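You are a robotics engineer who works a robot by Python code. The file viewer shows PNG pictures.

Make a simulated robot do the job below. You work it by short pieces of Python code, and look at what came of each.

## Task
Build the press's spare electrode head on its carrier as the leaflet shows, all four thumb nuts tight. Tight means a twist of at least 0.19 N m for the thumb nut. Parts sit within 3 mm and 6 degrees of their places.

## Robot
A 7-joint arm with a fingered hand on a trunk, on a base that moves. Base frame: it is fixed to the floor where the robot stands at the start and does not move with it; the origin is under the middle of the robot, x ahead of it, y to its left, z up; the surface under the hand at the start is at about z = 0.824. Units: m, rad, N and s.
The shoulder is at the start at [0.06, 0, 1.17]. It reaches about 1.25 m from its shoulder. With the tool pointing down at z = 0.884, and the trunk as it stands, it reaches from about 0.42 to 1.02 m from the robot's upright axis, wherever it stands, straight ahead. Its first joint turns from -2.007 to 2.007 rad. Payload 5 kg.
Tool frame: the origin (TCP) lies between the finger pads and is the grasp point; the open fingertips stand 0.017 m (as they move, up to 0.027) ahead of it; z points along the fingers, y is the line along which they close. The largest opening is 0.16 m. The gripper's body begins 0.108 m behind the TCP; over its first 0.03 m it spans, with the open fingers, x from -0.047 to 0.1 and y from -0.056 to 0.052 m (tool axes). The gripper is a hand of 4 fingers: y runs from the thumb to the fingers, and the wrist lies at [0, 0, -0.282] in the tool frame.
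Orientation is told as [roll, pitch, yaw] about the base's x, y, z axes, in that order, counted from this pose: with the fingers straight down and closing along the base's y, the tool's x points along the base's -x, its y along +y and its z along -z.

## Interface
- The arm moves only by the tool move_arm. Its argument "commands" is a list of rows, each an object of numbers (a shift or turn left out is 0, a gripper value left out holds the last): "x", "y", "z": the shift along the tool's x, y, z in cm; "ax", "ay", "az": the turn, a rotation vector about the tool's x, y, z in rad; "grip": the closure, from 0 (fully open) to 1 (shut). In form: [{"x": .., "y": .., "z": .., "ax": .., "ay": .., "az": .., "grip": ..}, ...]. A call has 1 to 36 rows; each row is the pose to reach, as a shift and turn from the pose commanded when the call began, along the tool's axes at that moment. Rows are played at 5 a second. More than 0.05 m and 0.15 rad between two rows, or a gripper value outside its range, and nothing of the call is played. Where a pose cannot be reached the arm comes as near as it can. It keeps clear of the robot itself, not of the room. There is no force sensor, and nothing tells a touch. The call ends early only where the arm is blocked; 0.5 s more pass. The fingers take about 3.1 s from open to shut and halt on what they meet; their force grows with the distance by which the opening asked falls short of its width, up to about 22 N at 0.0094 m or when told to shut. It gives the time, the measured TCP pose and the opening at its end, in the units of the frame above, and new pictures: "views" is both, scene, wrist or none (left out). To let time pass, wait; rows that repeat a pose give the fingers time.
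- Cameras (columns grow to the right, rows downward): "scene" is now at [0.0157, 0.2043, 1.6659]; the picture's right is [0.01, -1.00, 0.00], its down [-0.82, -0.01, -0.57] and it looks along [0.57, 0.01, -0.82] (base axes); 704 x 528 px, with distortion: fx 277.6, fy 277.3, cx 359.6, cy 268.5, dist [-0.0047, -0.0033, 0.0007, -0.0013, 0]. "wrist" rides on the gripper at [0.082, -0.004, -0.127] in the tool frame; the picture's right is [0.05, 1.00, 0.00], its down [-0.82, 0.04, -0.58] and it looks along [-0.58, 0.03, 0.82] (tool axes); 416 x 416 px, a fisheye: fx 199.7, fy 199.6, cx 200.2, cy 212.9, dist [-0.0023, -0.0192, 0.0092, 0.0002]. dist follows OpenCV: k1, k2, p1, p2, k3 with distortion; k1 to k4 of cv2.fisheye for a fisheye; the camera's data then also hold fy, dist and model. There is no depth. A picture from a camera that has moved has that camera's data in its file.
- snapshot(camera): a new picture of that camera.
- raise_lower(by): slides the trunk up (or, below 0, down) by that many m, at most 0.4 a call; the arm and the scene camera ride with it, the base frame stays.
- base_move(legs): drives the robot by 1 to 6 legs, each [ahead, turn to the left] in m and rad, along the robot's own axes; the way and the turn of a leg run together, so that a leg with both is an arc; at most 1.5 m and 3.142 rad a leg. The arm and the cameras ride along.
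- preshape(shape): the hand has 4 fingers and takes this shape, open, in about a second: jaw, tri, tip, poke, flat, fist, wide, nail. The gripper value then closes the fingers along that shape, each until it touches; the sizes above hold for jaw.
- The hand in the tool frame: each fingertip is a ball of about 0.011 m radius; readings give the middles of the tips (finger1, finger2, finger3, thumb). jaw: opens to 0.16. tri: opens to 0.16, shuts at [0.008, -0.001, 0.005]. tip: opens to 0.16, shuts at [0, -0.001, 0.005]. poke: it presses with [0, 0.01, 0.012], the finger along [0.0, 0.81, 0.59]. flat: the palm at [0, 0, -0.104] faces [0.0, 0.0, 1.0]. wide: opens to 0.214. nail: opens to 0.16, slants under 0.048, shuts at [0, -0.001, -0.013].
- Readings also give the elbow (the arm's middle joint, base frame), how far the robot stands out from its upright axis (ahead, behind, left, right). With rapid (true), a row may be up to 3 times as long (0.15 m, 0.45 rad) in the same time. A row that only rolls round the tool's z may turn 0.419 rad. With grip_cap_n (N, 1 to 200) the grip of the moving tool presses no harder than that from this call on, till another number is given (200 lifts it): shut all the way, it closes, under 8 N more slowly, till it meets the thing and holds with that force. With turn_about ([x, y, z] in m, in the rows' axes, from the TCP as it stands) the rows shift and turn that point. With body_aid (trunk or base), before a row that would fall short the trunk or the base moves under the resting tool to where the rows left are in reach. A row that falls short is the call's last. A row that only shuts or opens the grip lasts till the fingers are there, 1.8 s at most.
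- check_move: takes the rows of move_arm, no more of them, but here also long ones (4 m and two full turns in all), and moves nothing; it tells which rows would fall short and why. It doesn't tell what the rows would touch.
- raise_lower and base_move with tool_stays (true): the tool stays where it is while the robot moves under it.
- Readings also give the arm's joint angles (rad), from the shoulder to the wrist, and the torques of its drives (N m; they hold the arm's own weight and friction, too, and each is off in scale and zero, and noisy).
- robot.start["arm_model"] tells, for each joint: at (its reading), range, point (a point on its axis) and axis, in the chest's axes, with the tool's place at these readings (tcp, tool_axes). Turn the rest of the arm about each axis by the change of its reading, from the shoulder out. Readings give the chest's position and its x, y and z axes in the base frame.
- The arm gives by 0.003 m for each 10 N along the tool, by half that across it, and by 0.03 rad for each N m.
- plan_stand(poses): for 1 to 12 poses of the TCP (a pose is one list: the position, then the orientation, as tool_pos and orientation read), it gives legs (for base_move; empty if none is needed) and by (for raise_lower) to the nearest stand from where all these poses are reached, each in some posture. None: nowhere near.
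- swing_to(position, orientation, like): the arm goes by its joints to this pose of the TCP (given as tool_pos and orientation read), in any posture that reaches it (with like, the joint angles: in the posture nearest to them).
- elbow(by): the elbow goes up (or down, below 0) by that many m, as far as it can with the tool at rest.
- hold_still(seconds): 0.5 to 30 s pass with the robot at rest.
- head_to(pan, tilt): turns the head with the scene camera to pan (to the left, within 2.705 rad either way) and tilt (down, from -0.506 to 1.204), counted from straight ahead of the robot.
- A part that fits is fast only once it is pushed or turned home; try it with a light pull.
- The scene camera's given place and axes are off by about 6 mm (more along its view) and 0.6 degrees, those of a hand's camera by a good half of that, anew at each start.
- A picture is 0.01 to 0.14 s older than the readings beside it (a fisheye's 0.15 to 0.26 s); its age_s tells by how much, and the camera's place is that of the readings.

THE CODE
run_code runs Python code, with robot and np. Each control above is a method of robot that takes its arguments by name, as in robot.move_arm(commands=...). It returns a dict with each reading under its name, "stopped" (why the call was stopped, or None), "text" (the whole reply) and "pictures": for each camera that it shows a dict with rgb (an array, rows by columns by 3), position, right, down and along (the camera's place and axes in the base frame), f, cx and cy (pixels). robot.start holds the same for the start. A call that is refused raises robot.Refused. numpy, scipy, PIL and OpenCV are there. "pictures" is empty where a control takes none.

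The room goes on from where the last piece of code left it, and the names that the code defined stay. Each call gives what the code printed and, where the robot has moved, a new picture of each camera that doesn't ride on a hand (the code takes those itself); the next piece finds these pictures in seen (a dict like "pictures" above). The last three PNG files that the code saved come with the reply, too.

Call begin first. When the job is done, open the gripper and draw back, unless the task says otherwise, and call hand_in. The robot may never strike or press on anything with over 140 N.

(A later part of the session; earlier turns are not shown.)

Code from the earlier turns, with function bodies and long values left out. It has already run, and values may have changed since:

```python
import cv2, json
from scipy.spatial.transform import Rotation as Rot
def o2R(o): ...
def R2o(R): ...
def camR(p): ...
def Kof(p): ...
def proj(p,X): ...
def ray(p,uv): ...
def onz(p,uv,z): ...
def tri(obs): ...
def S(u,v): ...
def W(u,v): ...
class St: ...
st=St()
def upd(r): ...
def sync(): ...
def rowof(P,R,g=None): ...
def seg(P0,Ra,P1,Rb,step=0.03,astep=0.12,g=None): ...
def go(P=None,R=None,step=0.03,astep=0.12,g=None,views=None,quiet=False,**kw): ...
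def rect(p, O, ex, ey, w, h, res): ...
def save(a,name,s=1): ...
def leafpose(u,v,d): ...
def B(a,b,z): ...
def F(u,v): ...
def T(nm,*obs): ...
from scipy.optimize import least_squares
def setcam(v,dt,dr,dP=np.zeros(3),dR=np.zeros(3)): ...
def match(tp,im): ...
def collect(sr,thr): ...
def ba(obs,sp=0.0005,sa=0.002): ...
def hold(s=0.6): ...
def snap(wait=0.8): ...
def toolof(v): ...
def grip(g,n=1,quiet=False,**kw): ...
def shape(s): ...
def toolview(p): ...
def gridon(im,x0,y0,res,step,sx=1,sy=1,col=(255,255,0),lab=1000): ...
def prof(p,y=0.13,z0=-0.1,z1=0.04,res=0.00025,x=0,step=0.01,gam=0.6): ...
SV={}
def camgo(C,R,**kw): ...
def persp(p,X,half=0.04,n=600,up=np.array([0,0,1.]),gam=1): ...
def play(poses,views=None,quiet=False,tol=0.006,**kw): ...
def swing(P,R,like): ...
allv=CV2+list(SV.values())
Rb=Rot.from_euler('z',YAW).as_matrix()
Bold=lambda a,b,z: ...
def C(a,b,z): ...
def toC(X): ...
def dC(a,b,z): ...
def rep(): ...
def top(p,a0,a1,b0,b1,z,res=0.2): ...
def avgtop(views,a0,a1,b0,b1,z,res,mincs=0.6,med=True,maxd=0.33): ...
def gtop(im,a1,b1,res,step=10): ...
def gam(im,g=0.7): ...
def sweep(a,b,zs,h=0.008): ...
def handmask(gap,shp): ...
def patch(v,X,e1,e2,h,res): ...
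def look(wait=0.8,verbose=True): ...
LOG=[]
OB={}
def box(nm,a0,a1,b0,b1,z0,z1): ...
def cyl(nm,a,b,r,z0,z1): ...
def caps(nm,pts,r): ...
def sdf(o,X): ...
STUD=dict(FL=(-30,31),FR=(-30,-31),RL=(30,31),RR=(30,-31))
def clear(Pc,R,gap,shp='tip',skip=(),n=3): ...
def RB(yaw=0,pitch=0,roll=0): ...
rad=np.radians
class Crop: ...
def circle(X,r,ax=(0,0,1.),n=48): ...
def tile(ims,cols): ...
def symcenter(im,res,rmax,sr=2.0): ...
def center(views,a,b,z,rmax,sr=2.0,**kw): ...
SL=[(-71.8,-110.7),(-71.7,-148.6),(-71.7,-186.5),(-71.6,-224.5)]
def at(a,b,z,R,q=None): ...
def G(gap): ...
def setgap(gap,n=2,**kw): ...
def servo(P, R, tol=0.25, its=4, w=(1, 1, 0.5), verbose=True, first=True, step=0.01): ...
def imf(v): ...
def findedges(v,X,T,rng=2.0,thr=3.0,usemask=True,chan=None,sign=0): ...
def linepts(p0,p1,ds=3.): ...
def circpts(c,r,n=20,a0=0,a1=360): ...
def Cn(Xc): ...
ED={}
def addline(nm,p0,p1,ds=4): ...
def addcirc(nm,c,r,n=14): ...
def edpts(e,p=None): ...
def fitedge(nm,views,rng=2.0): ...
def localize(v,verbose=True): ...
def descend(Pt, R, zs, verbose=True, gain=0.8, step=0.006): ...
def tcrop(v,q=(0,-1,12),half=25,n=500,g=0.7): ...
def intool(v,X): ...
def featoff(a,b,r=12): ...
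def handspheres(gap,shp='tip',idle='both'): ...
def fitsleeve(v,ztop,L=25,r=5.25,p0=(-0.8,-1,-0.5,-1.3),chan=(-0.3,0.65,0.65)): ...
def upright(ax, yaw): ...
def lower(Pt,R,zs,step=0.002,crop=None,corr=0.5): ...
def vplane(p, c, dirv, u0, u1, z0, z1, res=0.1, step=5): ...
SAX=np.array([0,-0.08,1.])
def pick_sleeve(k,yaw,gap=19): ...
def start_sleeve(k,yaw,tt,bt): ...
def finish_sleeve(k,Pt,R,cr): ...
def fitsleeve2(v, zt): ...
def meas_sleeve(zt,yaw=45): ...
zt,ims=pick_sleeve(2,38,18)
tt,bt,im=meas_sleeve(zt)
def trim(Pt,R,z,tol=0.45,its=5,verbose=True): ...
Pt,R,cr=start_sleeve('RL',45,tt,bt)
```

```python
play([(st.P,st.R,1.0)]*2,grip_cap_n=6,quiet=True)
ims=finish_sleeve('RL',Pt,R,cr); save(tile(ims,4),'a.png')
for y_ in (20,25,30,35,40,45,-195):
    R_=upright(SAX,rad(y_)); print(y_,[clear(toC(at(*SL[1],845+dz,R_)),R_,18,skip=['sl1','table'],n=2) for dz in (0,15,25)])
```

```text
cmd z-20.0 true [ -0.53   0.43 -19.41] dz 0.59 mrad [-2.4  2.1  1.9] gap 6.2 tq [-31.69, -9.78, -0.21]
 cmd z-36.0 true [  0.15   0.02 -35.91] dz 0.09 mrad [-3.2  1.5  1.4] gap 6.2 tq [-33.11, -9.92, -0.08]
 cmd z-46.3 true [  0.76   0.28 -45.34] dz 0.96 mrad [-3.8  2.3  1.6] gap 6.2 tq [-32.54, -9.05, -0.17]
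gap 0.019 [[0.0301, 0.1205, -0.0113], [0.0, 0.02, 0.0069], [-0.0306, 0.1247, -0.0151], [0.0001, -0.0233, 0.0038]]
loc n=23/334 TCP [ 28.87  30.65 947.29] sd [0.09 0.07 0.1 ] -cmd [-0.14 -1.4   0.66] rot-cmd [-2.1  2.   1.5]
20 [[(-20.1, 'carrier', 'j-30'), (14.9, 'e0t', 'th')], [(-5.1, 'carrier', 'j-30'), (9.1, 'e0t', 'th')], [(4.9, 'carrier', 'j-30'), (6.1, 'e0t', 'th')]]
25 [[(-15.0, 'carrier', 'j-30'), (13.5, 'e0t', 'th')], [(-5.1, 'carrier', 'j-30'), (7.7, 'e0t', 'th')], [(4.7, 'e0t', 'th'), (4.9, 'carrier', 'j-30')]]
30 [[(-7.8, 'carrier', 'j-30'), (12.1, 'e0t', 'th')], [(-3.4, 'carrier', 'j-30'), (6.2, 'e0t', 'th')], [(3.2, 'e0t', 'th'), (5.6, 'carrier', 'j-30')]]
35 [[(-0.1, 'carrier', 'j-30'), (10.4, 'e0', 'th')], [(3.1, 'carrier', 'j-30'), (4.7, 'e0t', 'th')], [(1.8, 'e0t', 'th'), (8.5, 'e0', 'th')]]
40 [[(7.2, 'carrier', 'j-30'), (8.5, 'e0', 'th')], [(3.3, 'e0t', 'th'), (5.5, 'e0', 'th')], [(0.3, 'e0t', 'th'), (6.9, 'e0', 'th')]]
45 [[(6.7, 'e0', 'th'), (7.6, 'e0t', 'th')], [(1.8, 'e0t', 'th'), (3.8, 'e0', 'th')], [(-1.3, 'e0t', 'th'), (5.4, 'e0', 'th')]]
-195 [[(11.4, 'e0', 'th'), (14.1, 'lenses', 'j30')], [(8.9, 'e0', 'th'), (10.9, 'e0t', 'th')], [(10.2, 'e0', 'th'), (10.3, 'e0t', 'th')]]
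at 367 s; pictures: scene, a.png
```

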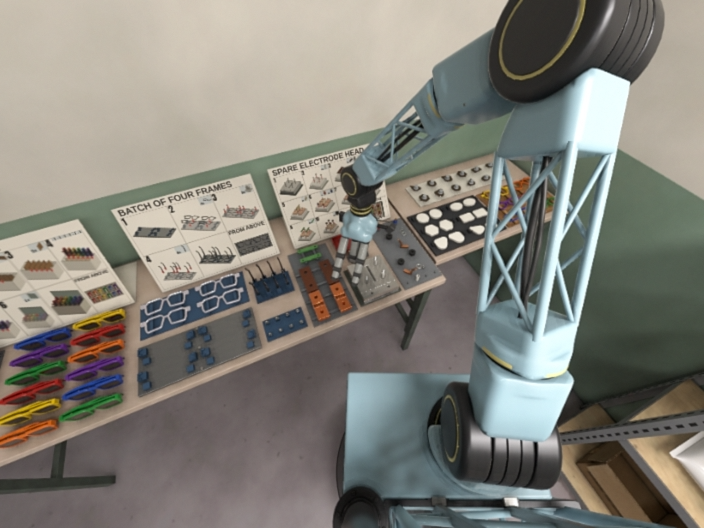

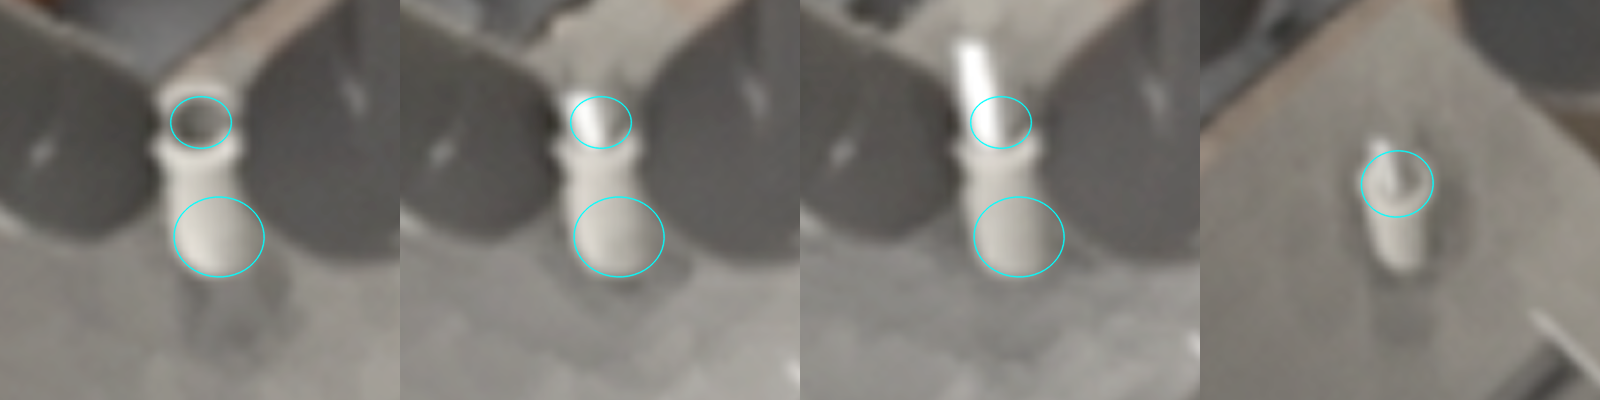

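```python
go(at(-60,-100,975,RB(0)),RB(rad(-30))); go(st.P,RB(rad(-120)))
zt,ims=pick_sleeve(1,-192,18)
for n_ in('slo1','sli1'): ED[n_]['on']=False
go(at(0,-60,975,RB(0)),RB(rad(-100)))
tt,bt,im=meas_sleeve(zt,-45); save(np.hstack(ims+[cv2.resize(im,(500,500))]),'a.png')
```

```text
t 369.9 C [-61.6 -99.6 979.3] yaw -0.525 err mm [-1.6 -0.6 -0.7] mrad [-1.  2. -2.] gap 0.0191
t 373.0 C [-61.9 -99.6 979.8] yaw -2.100 err mm [-1.9 -0.6 -0.2] mrad [ 0.  4. -6.] gap 0.0191
clear [[(9.9, 'lenses', 'j30'), (12.3, 'e0', 'th')], [(9.6, 'e0', 'th'), (11.6, 'e0t', 'th')], [(11.2, 'e0t', 'th'), (12.8, 'e0', 'th')]]
t 375.7 C [ -71.3 -149.7  949.3] yaw -3.353 err mm [-0.  -0.5 -0.8] mrad [ 4. -4. -2.] gap 0.0182
[-0.499, 0.447, -0.51, 2.232, 0.284, 0.515, 1.133]
loc n=4/226 TCP [ -71.07 -150.35  885.51] sd [0.09 0.08 0.13] -cmd [ 0.24 -1.2   0.46] rot-cmd [ 1.5 -2.8  1. ]
 z+14.0 true-aim [ 0.92  0.66 -0.05] mrad [ 1.6 -0.6  1.4] gap 18.2
 z+4.0 true-aim [-0.61 -0.79  0.85] mrad [ 2.3 -0.1  1.6] gap 18.2
 z+0.0 true-aim [ 0.77 -1.27 -0.3 ] mrad [ 2.  -2.6  1.9] gap 18.2
  trim by [-0.46  0.76  0.09] -> [ 0.31  0.24 -0.32]
loc n=3/154 TCP [ -71.05 -149.05  849.76] sd [0.08 0.06 0.12] -cmd [ 1.28 -1.99  0.08] rot-cmd [ 0.5 -1.7  1.6]
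gap 5.6 ztop -1.2680441013532715
t 391.6 C [  1.  -59.5 980.7] yaw -1.750 err mm [ 1.  -0.5  0.7] mrad [-1.  1. -5.] gap 0.0055
t 393.8 C [156.   33.2 945.5] yaw -0.779 err mm [-0.6  1.   0.4] mrad [2. 3. 6.] gap 0.0055
loc n=24/265 TCP [156.94  32.08 946.05] sd [0.09 0.06 0.06] -cmd [ 0.33 -0.17  0.98] rot-cmd [ 1.5 -0.5  1. ]
sleeve top [-1.06 -0.77] bottom [-1.64 -3.31] res 0.14
at 395 s; pictures: scene, a.png
```

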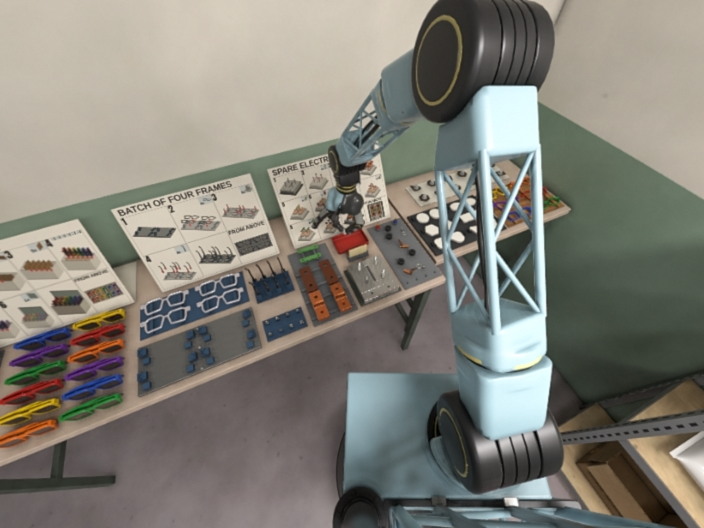

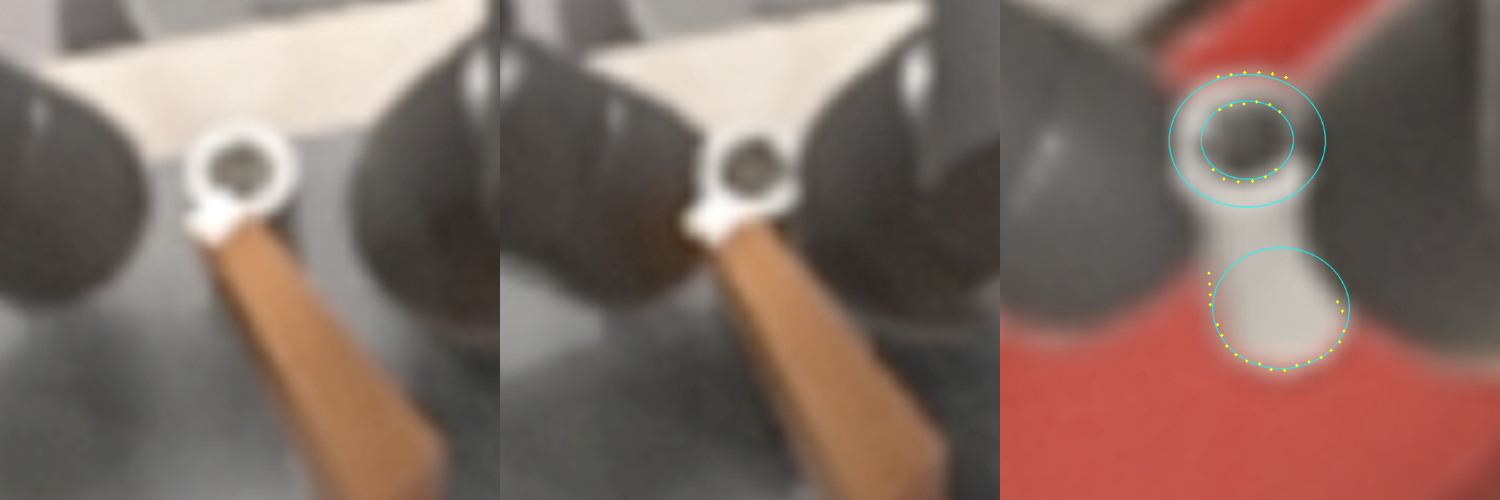

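```python
Pt,R,cr=start_sleeve('FL',-45,tt,bt)
```

```text
clear [(27.2, 'studRL', 'j-30'), (28.1, 'studFR', 'th'), (28.5, 'blR', 'j30')]
t 397.1 C [-30.6  33.7 957. ] yaw -0.784 err mm [-0.5  1.4  0. ] mrad [-1. -5.  0.] gap 0.0054
loc n=8/352 TCP [-30.07  33.15 957.25] sd [0.1  0.11 0.13] -cmd [0.07 0.75 0.27] rot-cmd [ 0.7 -1.1 -0.2]
 z+12.0 true-aim [ 0.2  -0.1   0.63] mrad [ 1.2 -1.6  0.4] gap 5.4
 z+6.0 true-aim [ 0.26 -0.94  0.07] mrad [ 1.  -1.7  0.6] gap 5.4
 z+2.0 true-aim [0.14 0.78 0.31] mrad [ 0.6 -2.3  0.4] gap 5.5
  trim by [-0.08 -0.47 -0.09] -> [-0.12  0.02  0.25]
 cmd z-1.0 true [-0.19 -0.74  0.56] dz 1.56 mrad [ 1.  -1.2  0.2] gap 5.5 tq [-26.32, -9.71, -0.43]
 cmd z-4.0 true [ 0.09 -0.48 -3.58] dz 0.42 mrad [ 1.4 -1.1  0.4] gap 5.5 tq [-26.9, -9.23, -0.45]
 cmd z-8.0 true [ 0.37  0.58 -7.85] dz 0.15 mrad [ 1.9 -1.1  0.2] gap 5.5 tq [-27.28, -9.21, -0.46]
at 409 s; pictures: scene, a.png
```

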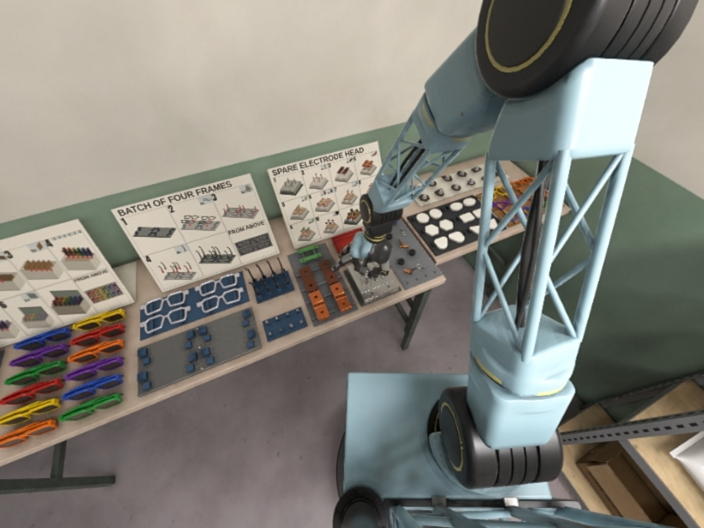

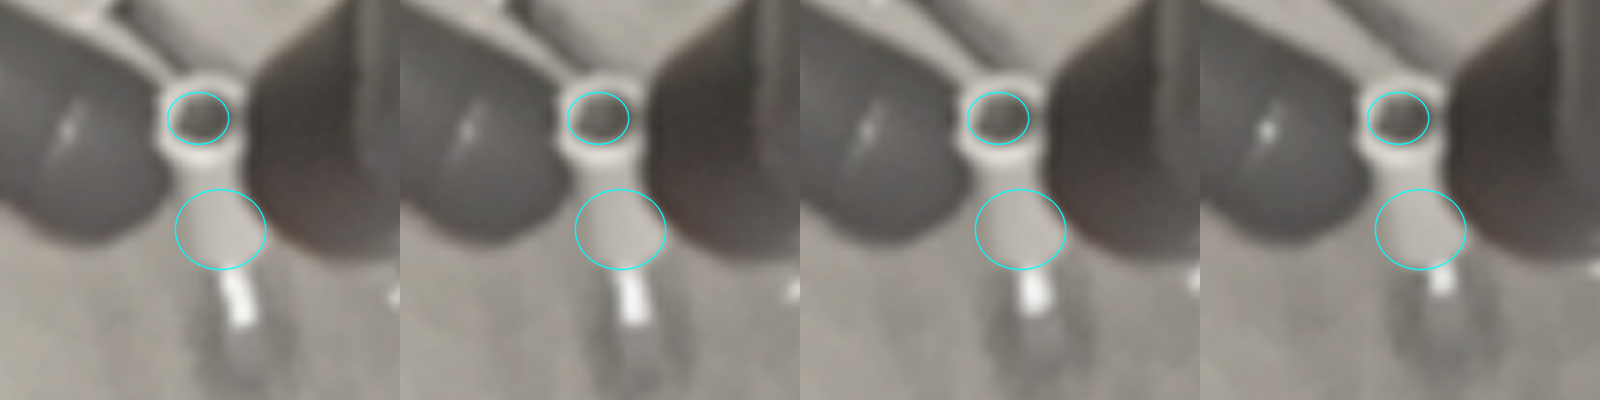

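```python
play([(st.P,st.R,1.0)]*2,grip_cap_n=6,quiet=True)
ims=finish_sleeve('FL',Pt,R,cr); save(tile(ims,4),'a.png')
go(C(20,0,990),RB(0)); shape('jaw')
def inspect(yaw,pitch,tcp):
    go(C(*tcp),RB(rad(yaw),pitch)); return look()
v=inspect(0,-0.6,(60,0,955)); print(st.r['joint angles'])
c=Crop(v,C(0,0,880),65,1000,up=(0,0,1))
for k in STUD: c.circ(C(*STUD[k],886.3),5.25)
save(c.im,'b.png')
```

```text
cmd z-20.0 true [  0.62  -0.22 -19.16] dz 0.84 mrad [ 2.  -2.2  0.4] gap 5.9 tq [-27.83, -8.95, -0.37]
 cmd z-36.0 true [ -0.06   0.07 -35.14] dz 0.86 mrad [ 0.9 -1.2 -0.3] gap 6.3 tq [-27.94, -8.16, -0.38]
 cmd z-46.3 true [ -0.11  -0.19 -46.41] dz -0.11 mrad [-0.1 -3.4 -0. ] gap 6.4 tq [-28.66, -8.51, -0.48]
gap 0.0184 [[0.0298, 0.1231, -0.014], [0.0005, 0.0199, 0.0072], [-0.0298, 0.1237, -0.0137], [0.0001, -0.0232, 0.0041]]
loc n=8/348 TCP [-30.61  32.84 945.86] sd [0.09 0.11 0.12] -cmd [0.49 0.24 0.19] rot-cmd [ 0.8 -1.1  0.1]
t 423.5 C [ 19.6  -1.  991.2] yaw 0.004 err mm [-0.4 -1.   1.2] mrad [-1.  4.  4.] gap 0.0184
('jaw', 0.1596, [[0.03, 0.0917, 0.0068], [0.0002, 0.0869, 0.0081], [-0.0303, 0.0912, 0.006], [0.0004, -0.0883, 0.0059]])
t 426.0 C [ 59.8   0.  957.3] yaw -0.001 err mm [-0.2  0.   2.3] mrad [2. 1. 0.] gap 0.1596
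loc n=55/271 TCP [ 60.87   0.37 955.93] sd [0.06 0.06 0.07] -cmd [0.87 0.37 0.93] rot-cmd [ 0.7 -0.7  0.5]
[-0.414, 0.417, -0.113, 2.389, -0.398, -0.283, -1.262]
at 427 s; pictures: scene, a.png, b.png
```

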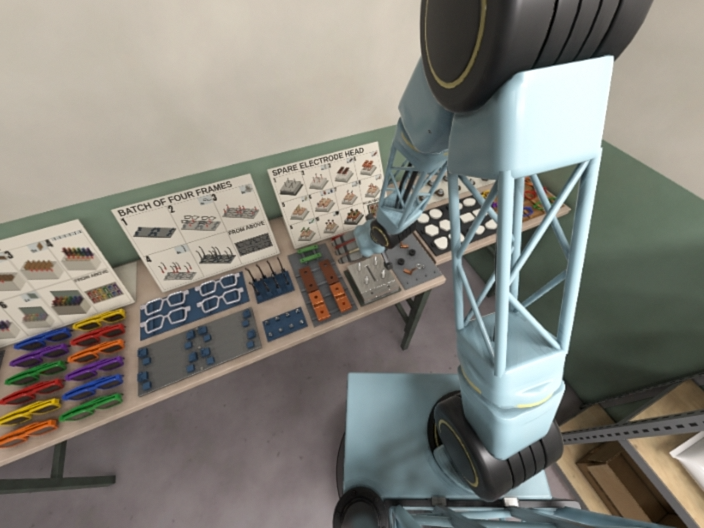

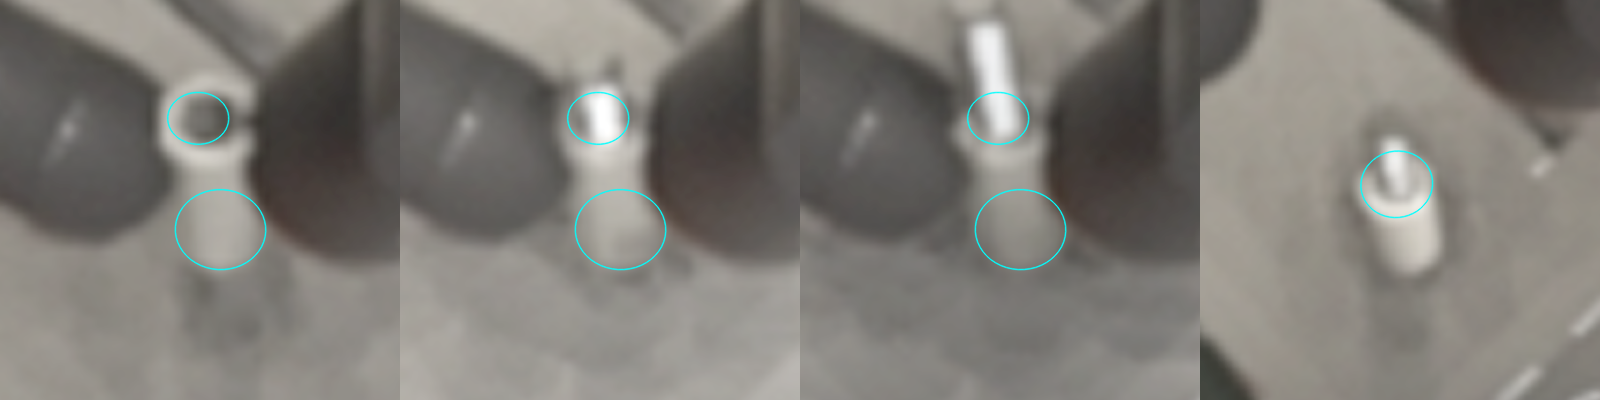

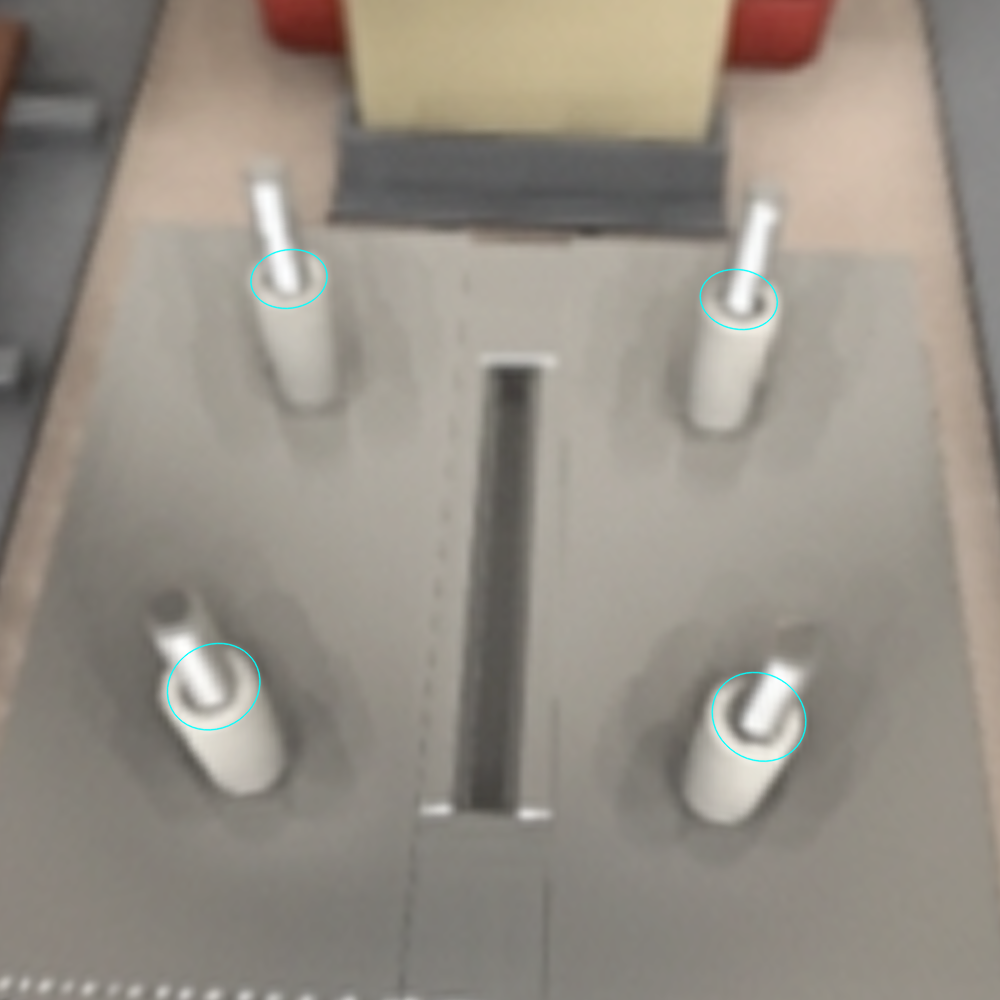

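```python
LV=[]
for yaw,pit,tcp in [(0,0,(80,60,1000)),(0,0,(110,140,985)),(0,0,(20,150,985)),(45,0,(70,130,1000)),(70,-0.3,(70,150,1000))]:
    LV.append(inspect(yaw,pit,tcp))
LVall=allv+LV
ims=[gtop(gam(avgtop(LVall,-90,150,85,250,z,0.25,maxd=0.3)),150,250,0.25) for z in (836,839.8)]
save(np.hstack(ims),'a.png')
c1=Crop(LV[-1],C(90,300,880),130,800,up=(0,0,1)); c2=Crop(LV[1],C(90,300,880),130,800,up=(0,0,1)); save(np.hstack([c1.im,c2.im]),'b.png')
save(np.hstack([Crop(SV['e'],C(60,120,838),35,700,up=(0,0,1)).im,Crop(LV[-1],C(20,130,838),45,700,up=(0,0,1)).im]),'c.png')
```

```text
t 428.3 C [  80.2   60.3 1001.4] yaw -0.000 err mm [0.2 0.3 1.4] mrad [-2. -2. -0.] gap 0.1596
loc n=40/411 TCP [  79.75   60.88 1000.71] sd [0.11 0.08 0.07] -cmd [-0.25  0.88  0.71] rot-cmd [ 1.2 -1.1  0.4]
t 430.1 C [112.1 140.4 985.7] yaw -0.002 err mm [2.1 0.4 0.7] mrad [-2. -2. -2.] gap 0.1596
loc n=32/337 TCP [111.57 140.01 986.14] sd [0.11 0.08 0.08] -cmd [1.57 0.01 1.14] rot-cmd [ 0.4 -1.5  0.3]
t 432.2 C [ 19.6 149.2 984.8] yaw -0.000 err mm [-0.4 -0.8 -0.2] mrad [-0. -4. -0.] gap 0.1596
loc n=27/376 TCP [ 19.69 149.45 985.34] sd [0.1  0.1  0.11] -cmd [-0.31 -0.55  0.34] rot-cmd [-0.4 -1.2  0.4]
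t 434.9 C [  69.6  128.5 1000.5] yaw 0.783 err mm [-0.4 -1.5  0.5] mrad [-1.  3. -3.] gap 0.1596
loc n=31/340 TCP [  70.06  128.7  1001.34] sd [0.12 0.09 0.1 ] -cmd [ 0.06 -1.3   1.34] rot-cmd [-0.4  4.6 -5.5]
t 437.1 C [  70.2  150.  1000.5] yaw 1.226 err mm [ 0.2 -0.   0.5] mrad [-3. -1.  4.] gap 0.1596
loc n=25/171 TCP [  69.2   148.84 1000.97] sd [0.14 0.12 0.12] -cmd [-0.8  -1.16  0.97] rot-cmd [2.6 0.5 1.9]
at 438 s; pictures: scene, a.png, b.png, c.png
```

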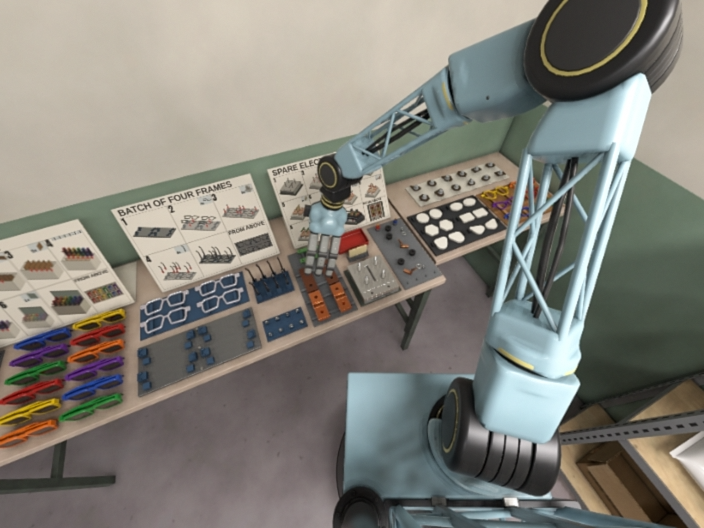

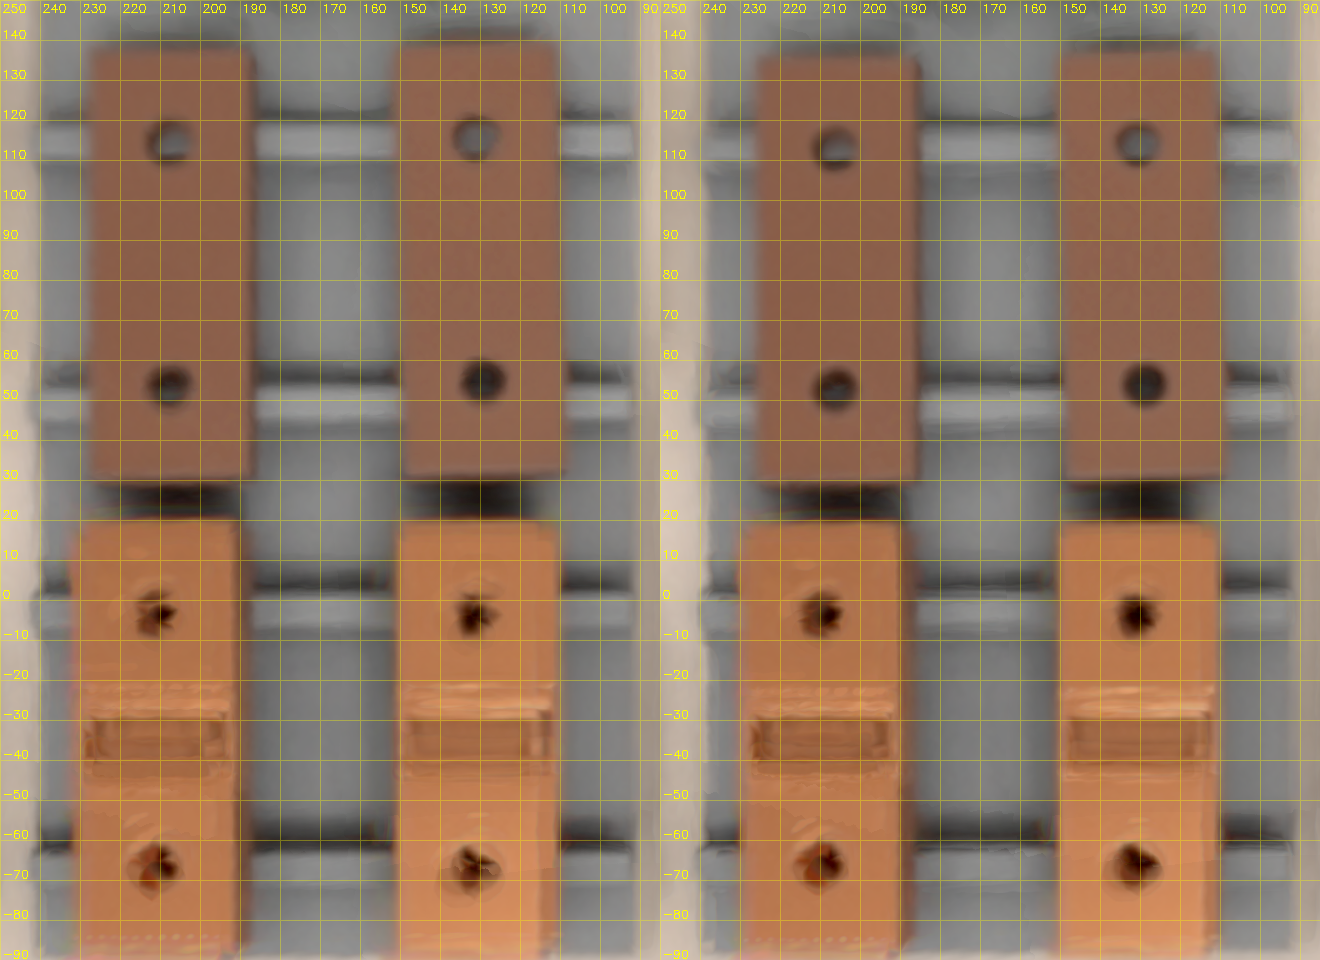

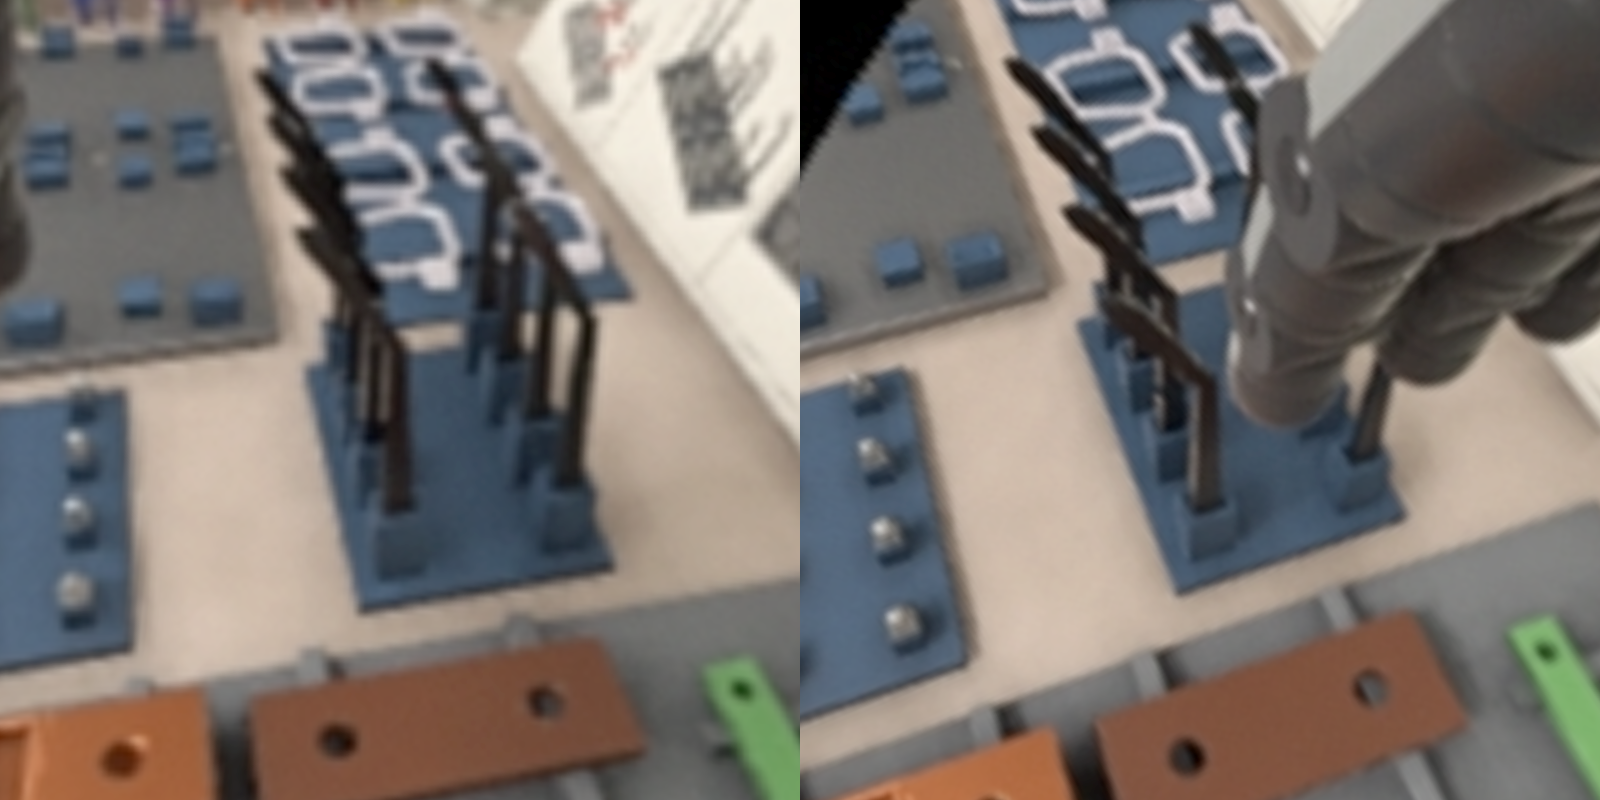

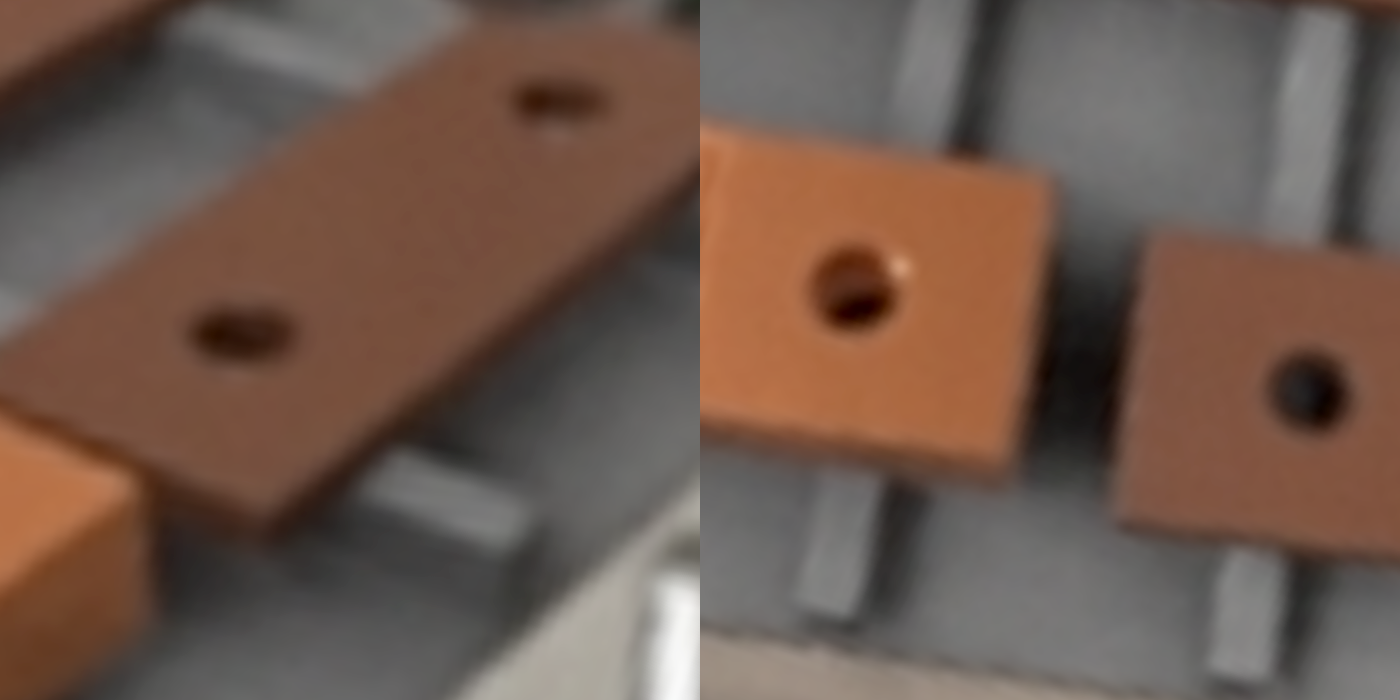

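```python
def quick(kind,*a,views=None,**k):
    (addcirc if kind=='c' else addline)('tmp',*a,**k); views=views or LVall
    fitedge('tmp',views,2.0); e=fitedge('tmp',views,1.25); ED.pop('tmp'); return np.round(e['p'],2),round(e['sd'],2)
for c in [(113,206.3,839.8),(52.5,206.3,839.8),(113.7,130.7,839.8),(53.5,129,839.8),(-4,206.5,849.7),(-64,206.5,849.7),(-4,130,849.7),(-64,130,849.7)]: print(quick('c',c,5.6,20))
for a in (110.5,118.5,46,54,-6,2,-70.5,-62.5): print('rail',quick('l',(a,155,835),(a,183,835),2))
print('plate edges',quick('l',(35,149,839.8),(132,151,839.8)),quick('l',(35,108.5,839.8),(132,111,839.8),views=[w for w in LVall if toC(w['position'])[1]>110]),quick('l',(35,226,839.8),(132,226,839.8)))
print('temple tip',toC(tri([(LV[-1],c1.uv(302,230)),(LV[1],c2.uv(1110-800,297))])[0]),'knee',toC(tri([(LV[-1],c1.uv(398,345)),(LV[1],c2.uv(1207-800,380))])[0]))
print('holder',toC(tri([(LV[-1],c1.uv(400,510)),(LV[1],c2.uv(1210-800,508))])[0]),toC(tri([(LV[-1],c1.uv(567,484)),(LV[1],c2.uv(1360-800,457))])[0]))
c=Crop(SV['e'],C(60,120,838),35,700,up=(0,0,1))
for z in (839.8,836.8,835.8): c.line([C(30.5,149,z),C(31.3,108.5,z),C(137,111,z)])
for z in (835,826): c.line([C(46,108,z),C(46,93,z),C(54,93,z)],(255,255,0))
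save(c.im,'a.png')
```

```text
(array([112.75, 206.25, 839.9 ,   5.51]), np.float64(0.26))
(array([ 52.39, 206.02, 839.96,   5.21]), np.float64(0.22))
(array([113.81, 130.48, 840.02,   5.52]), np.float64(0.26))
(array([ 53.7 , 128.75, 839.89,   5.15]), np.float64(0.22))
(array([ -4.64, 206.32, 849.5 ,   5.16]), np.float64(0.27))
(array([-64.86, 206.12, 849.72,   5.28]), np.float64(0.19))
(array([ -4.46, 129.93, 849.93,   5.13]), np.float64(0.2))
(array([-64.61, 129.98, 849.81,   5.28]), np.float64(0.21))
rail (array([111.71, 155.  , 833.46, 111.79, 183.  , 833.46]), np.float64(0.29))
rail (array([119.96, 155.  , 832.94, 119.99, 183.  , 832.94]), np.float64(0.18))
rail (array([ 45.68, 155.  , 833.59,  45.55, 183.  , 833.59]), np.float64(0.17))
rail (array([ 53.71, 155.  , 833.12,  53.81, 183.  , 833.12]), np.float64(0.15))
rail (array([ -6.4 , 155.  , 833.6 ,  -6.43, 183.  , 833.6 ]), np.float64(0.2))
rail (array([  1.42, 155.  , 833.61,   1.5 , 183.  , 833.61]), np.float64(0.17))
rail (array([-71.38, 155.  , 832.95, -71.7 , 183.  , 832.95]), np.float64(0.23))
rail (array([-63.61, 155.  , 834.29, -63.48, 183.  , 834.29]), np.float64(0.16))
plate edges (array([ 35.01, 148.37, 839.32, 132.  , 150.99, 839.32]), np.float64(0.19)) (array([ 35.  , 108.31, 840.83, 131.99, 111.23, 840.83]), np.float64(0.18)) (array([ 35.  , 226.42, 839.  , 132.  , 226.44, 839.  ]), np.float64(0.18))
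temple tip [ 60.4627 281.9579 957.6327] knee [ 84.9951 279.3539 917.9541]
holder [ 84.3496 273.4943 856.5373] [141.281  276.723  853.2319]
at 438 s; pictures: a.png
```

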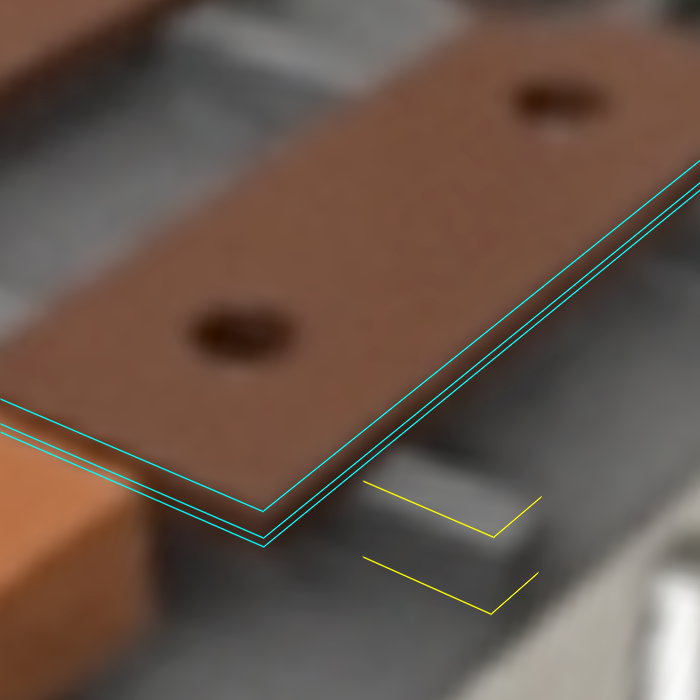

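```python
for i,(a0,a1) in enumerate([(111.7,120),(45.6,53.7),(-6.4,1.5),(-71.5,-63.5)]): box('rail%d'%i,a0,a1,92,243,826,833.6)
OB.pop('temples'); box('table',-105,400,-900,900,700,826)
for a in (85,141): caps('temple%d'%a,[(a,276,850),(a,279.4,918),(a-24.5,282,958)],3.5); box('thold%d'%a,a-9,a+9,270,285,826,856)
box('screws',-60,20,270,400,826,842)
class Part:
    def __init__(s,lines,circs): 
        X=[];T=[];s.lines=lines;s.circs=circs
        for p0,p1,ds in lines: x_,t_=linepts(p0,p1,ds); X.append(x_);T.append(t_)
        for c in circs: x_,t_=circpts(*c); X.append(x_);T.append(t_)
        s.X=np.vstack(X); s.T=np.vstack(T)
    def fit(s,views,t0,Rm0,sig=(3,3,1,30,30,50),rngs=(2.5,1.5,1.0),usemask=True,verbose=True,frame='tool',**kw):
        # pose in the tool frame (mm) or in the C frame
        vs=[toolview(v) for v in views] if frame=='tool' else views
        w=(lambda X:X/1000) if frame=='tool' else Cn; wd=(lambda T:T) if frame=='tool' else (lambda T:T@Rb.T)
        q=np.zeros(6); sig=np.array(sig,float)
        def pose(q): return np.array(t0)+q[:3],Rot.from_rotvec(q[3:]/1000).as_matrix()@Rm0
        for rng in rngs:
            t,Rm=pose(q); ob=[findedges(v,w(s.X@Rm.T+t),wd(s.T@Rm.T),rng,thr=4,usemask=usemask,**kw) for v in vs]
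            def res(q):
                t,Rm=pose(q); X=w(s.X@Rm.T+t); return np.concatenate([((proj(v,X)-u)*nr).sum(1)[ok] for v,(u,nr,ok,g) in zip(vs,ob)])
            def fun(q):
                r=res(q)/0.4; k=max(0.9,rng*0.9); return np.r_[np.sign(r)*np.sqrt(k*k*np.log1p(r*r/k/k)),q/sig]
            so=least_squares(fun,q); q=so.x
        t,Rm=pose(q); sd=np.sqrt(np.diag(np.linalg.inv(so.jac.T@so.jac)))
        if verbose: print('fit t',np.round(t,2),'d',np.round(q,1),'sd',np.round(sd,1),'n',len(res(q)),'res %.2f'%np.median(np.abs(res(q))))
        return t,Rm
    def draw(s,c,t,Rm,frame='tool',col=(0,255,255)):
        w=(lambda X:X/1000) if frame=='tool' else Cn
        for p0,p1,ds in s.lines: c.line(w(np.array([p0,p1],float)@Rm.T+t),col)
        for cc in s.circs: c.line(w(circpts(cc[0],cc[1],40,*cc[3:])[0]@Rm.T+t),col,len(cc)<4)
        return c
def rectlines(L,W,z=0,ds=3,m=2): return [((-L/2+m,W/2,z),(L/2-m,W/2,z),ds),((-L/2+m,-W/2,z),(L/2-m,-W/2,z),ds),((L/2,-W/2+m,z),(L/2,W/2-m,z),ds),((-L/2,-W/2+m,z),(-L/2,W/2-m,z),ds)]
def Rz(a): return Rot.from_euler('z',a).as_matrix()
PLATE=Part(rectlines(106,40),[((30,0,0),5.4,24),((-30,0,0),5.4,24)])
plR=PLATE.fit(LV[:4],(83.7,129.6,840),Rz(0.029),frame='C'); plL=PLATE.fit(LV[:4],(82.6,206.1,840),Rz(0.004),frame='C')
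def yawof(Rm): return np.arctan2(Rm[1,0],Rm[0,0])
def part2tool(v,t,Rm): return intool(v,Cn(t)), v['Rt'].T@Rb@Rm
def tool2part(v,t,Rm): return toC(v['Pt']+v['Rt']@t/1000), Rb.T@v['Rt']@Rm
JAX=np.array([0,-0.033,1.])
go(C(90,110,985),RB(0),g=G(50)); setgap(50)
R=upright(JAX,yawof(plR[1])); g0=plR[0]+plR[1]@[16,0,-1.6]; Pt=at(*g0,R)
print(clear(toC(Pt),R,50,'jaw',n=6))
go(Pt+[0,0,0.04],R); look(); v=descend(Pt,R,[20,8]); 
save(PLATE.draw(tcrop(v,q=(10,0,12),half=65,n=900),*part2tool(v,*plR)).im,'a.png')
```

```text
fit t [ 83.51 129.46 839.48] d [ -0.2  -0.1  -0.5  19.9 -16.6  -1.3] sd [ 0.1  0.   0.2 12.2  4.2  1.4] n 560 res 0.21
fit t [ 82.16 206.05 840.3 ] d [ -0.4  -0.1   0.3 -28.7 -20.  -13.2] sd [0.1 0.1 0.2 5.8 4.6 2.2] n 546 res 0.16
t 440.5 C [ 91.6 109.7 985.8] yaw -0.005 err mm [ 1.6 -0.3  0.8] mrad [ 5.  1. -5.] gap 0.0514
gap 0.0499 [[0.0303, 0.0352, 0.0057], [-0.0003, 0.0348, 0.0057], [-0.0301, 0.0359, 0.0058], [-0.0002, -0.0381, 0.0044]]
[(-1.2, 'rail0', 'f-30'), (0.5, 'table', 'th'), (3.9, 'plL', 'f-30'), (3.9, 'plR', 'th'), (4.6, 'rail1', 'f30'), (21.1, 'barrier', 'th')]
t 442.3 C [100.6 130.1 882.5] yaw 0.024 err mm [ 1.1 -0.7 -0.7] mrad [ 0.  0. -4.] gap 0.0499
loc n=16/216 TCP [100.52 130.41 884.23] sd [0.06 0.04 0.07] -cmd [ 1.02 -0.36  1.04] rot-cmd [-1.2 -2.7 -2. ]
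 z+20.0 true-aim [-1.28 -0.45  0.51] mrad [-1.3 -2.5 -2. ] gap 49.9
 z+8.0 true-aim [-0.14  0.74 -0.53] mrad [-1.3 -2.4 -1.6] gap 49.9
at 447 s; pictures: scene, a.png
```

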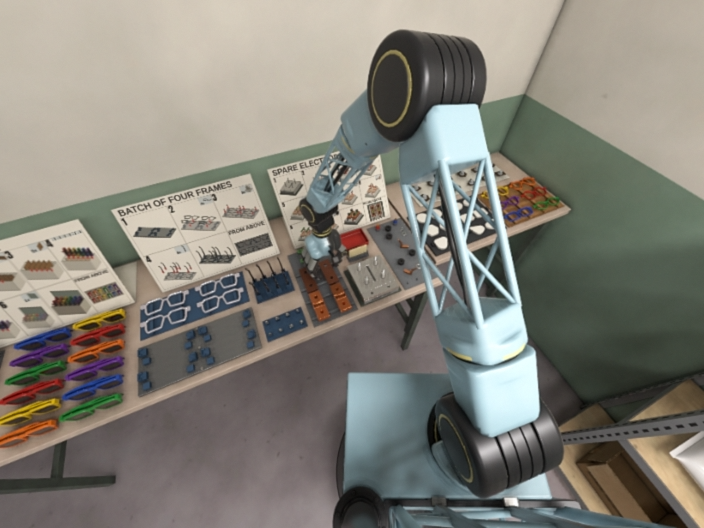

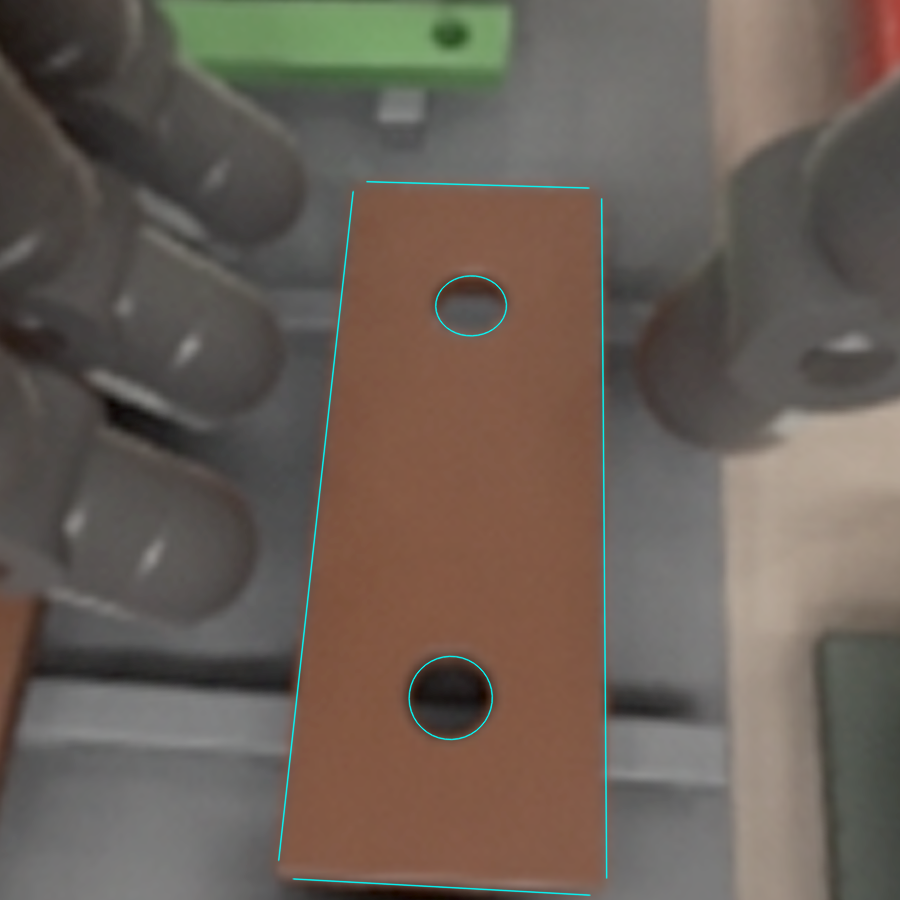

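```python
plR=(np.array([83.75,129.6,840]),Rz(0.029)); plL=(np.array([82.6,206.1,840]),Rz(0.004))
g0=plR[0]+plR[1]@[17.6,0,-1.5]; Pt=at(*g0,R); print(clear(toC(Pt),R,46,'jaw',n=4))
v=descend(Pt,R,[3,0]); featoff(52.5,130); featoff(116,131)
play([(st.P,st.R,1.0)]*3,grip_cap_n=15); v1=look(); print(v1['tips'])
t1,R1=part2tool(v1,*plR); print(t1); ta,Ra=PLATE.fit([v1],t1,R1,sig=(3,3,0.7,15,15,50))
go(st.P+[0,0,0.02],step=0.005); v2=look(1.5); print(v2['tips'])
tb,Rb_=PLATE.fit([v2],ta,Ra,sig=(3,3,0.7,15,15,50))
save(np.hstack([PLATE.draw(tcrop(w,q=(10,0,5),half=60,n=800),*ps).im for w,ps in((v1,(ta,Ra)),(v2,(tb,Rb_)))]),'a.png')
```

```text
[(-0.9, 'rail0', 'th'), (0.9, 'table', 'th'), (1.7, 'plR', 'th'), (5.3, 'plL', 'f-30')]
 z+3.0 true-aim [ 0.44 -0.29  0.38] mrad [-2.9 -2.2 -2.7] gap 50.3
 z+0.0 true-aim [-0.59  0.41  1.3 ] mrad [-4.7 -3.3 -3.6] gap 49.4
t 451.0 C [100.7 129.8 843.6] yaw 0.022 err mm [-0.6 -1.5  0.3] mrad [-2. -3. -6.] gap 0.0364
loc n=9/147 TCP [100.48 130.92 844.06] sd [0.05 0.04 0.07] -cmd [-0.8  -0.38  0.72] rot-cmd [-3.  -2.1 -4.4]
[[ 0.0302  0.0275  0.0067]
 [ 0.0002  0.0274  0.0064]
 [-0.0304  0.0282  0.0056]
 [-0.0002 -0.0308  0.0047]]
[16.7669 -1.0505  3.9974]
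fit t [16.95 -1.54  3.45] d [ 0.2 -0.5 -0.6  9.9 -2.8  6.6] sd [ 0.1  0.1  0.2 11.6  4.4  1.5] n 109 res 0.16
t 453.1 C [100.2 132.6 862.6] yaw 0.025 err mm [-1.   1.3 -0.7] mrad [ 0. -6. -3.] gap 0.0361
loc n=12/170 TCP [100.03 131.68 863.35] sd [0.06 0.04 0.07] -cmd [-1.25  0.38  0.  ] rot-cmd [-0.9 -2.9 -2. ]
[[ 0.0302  0.0275  0.0067]
 [-0.0003  0.0284  0.0055]
 [-0.0304  0.0282  0.0056]
 [-0.0002 -0.0308  0.0047]]
fit t [17.03 -1.55  3.52] d [ 0.1 -0.   0.1 -0.9 -5.6  0.4] sd [ 0.1  0.1  0.2 11.3  4.3  1.5] n 108 res 0.15
at 455 s; pictures: scene, a.png
```

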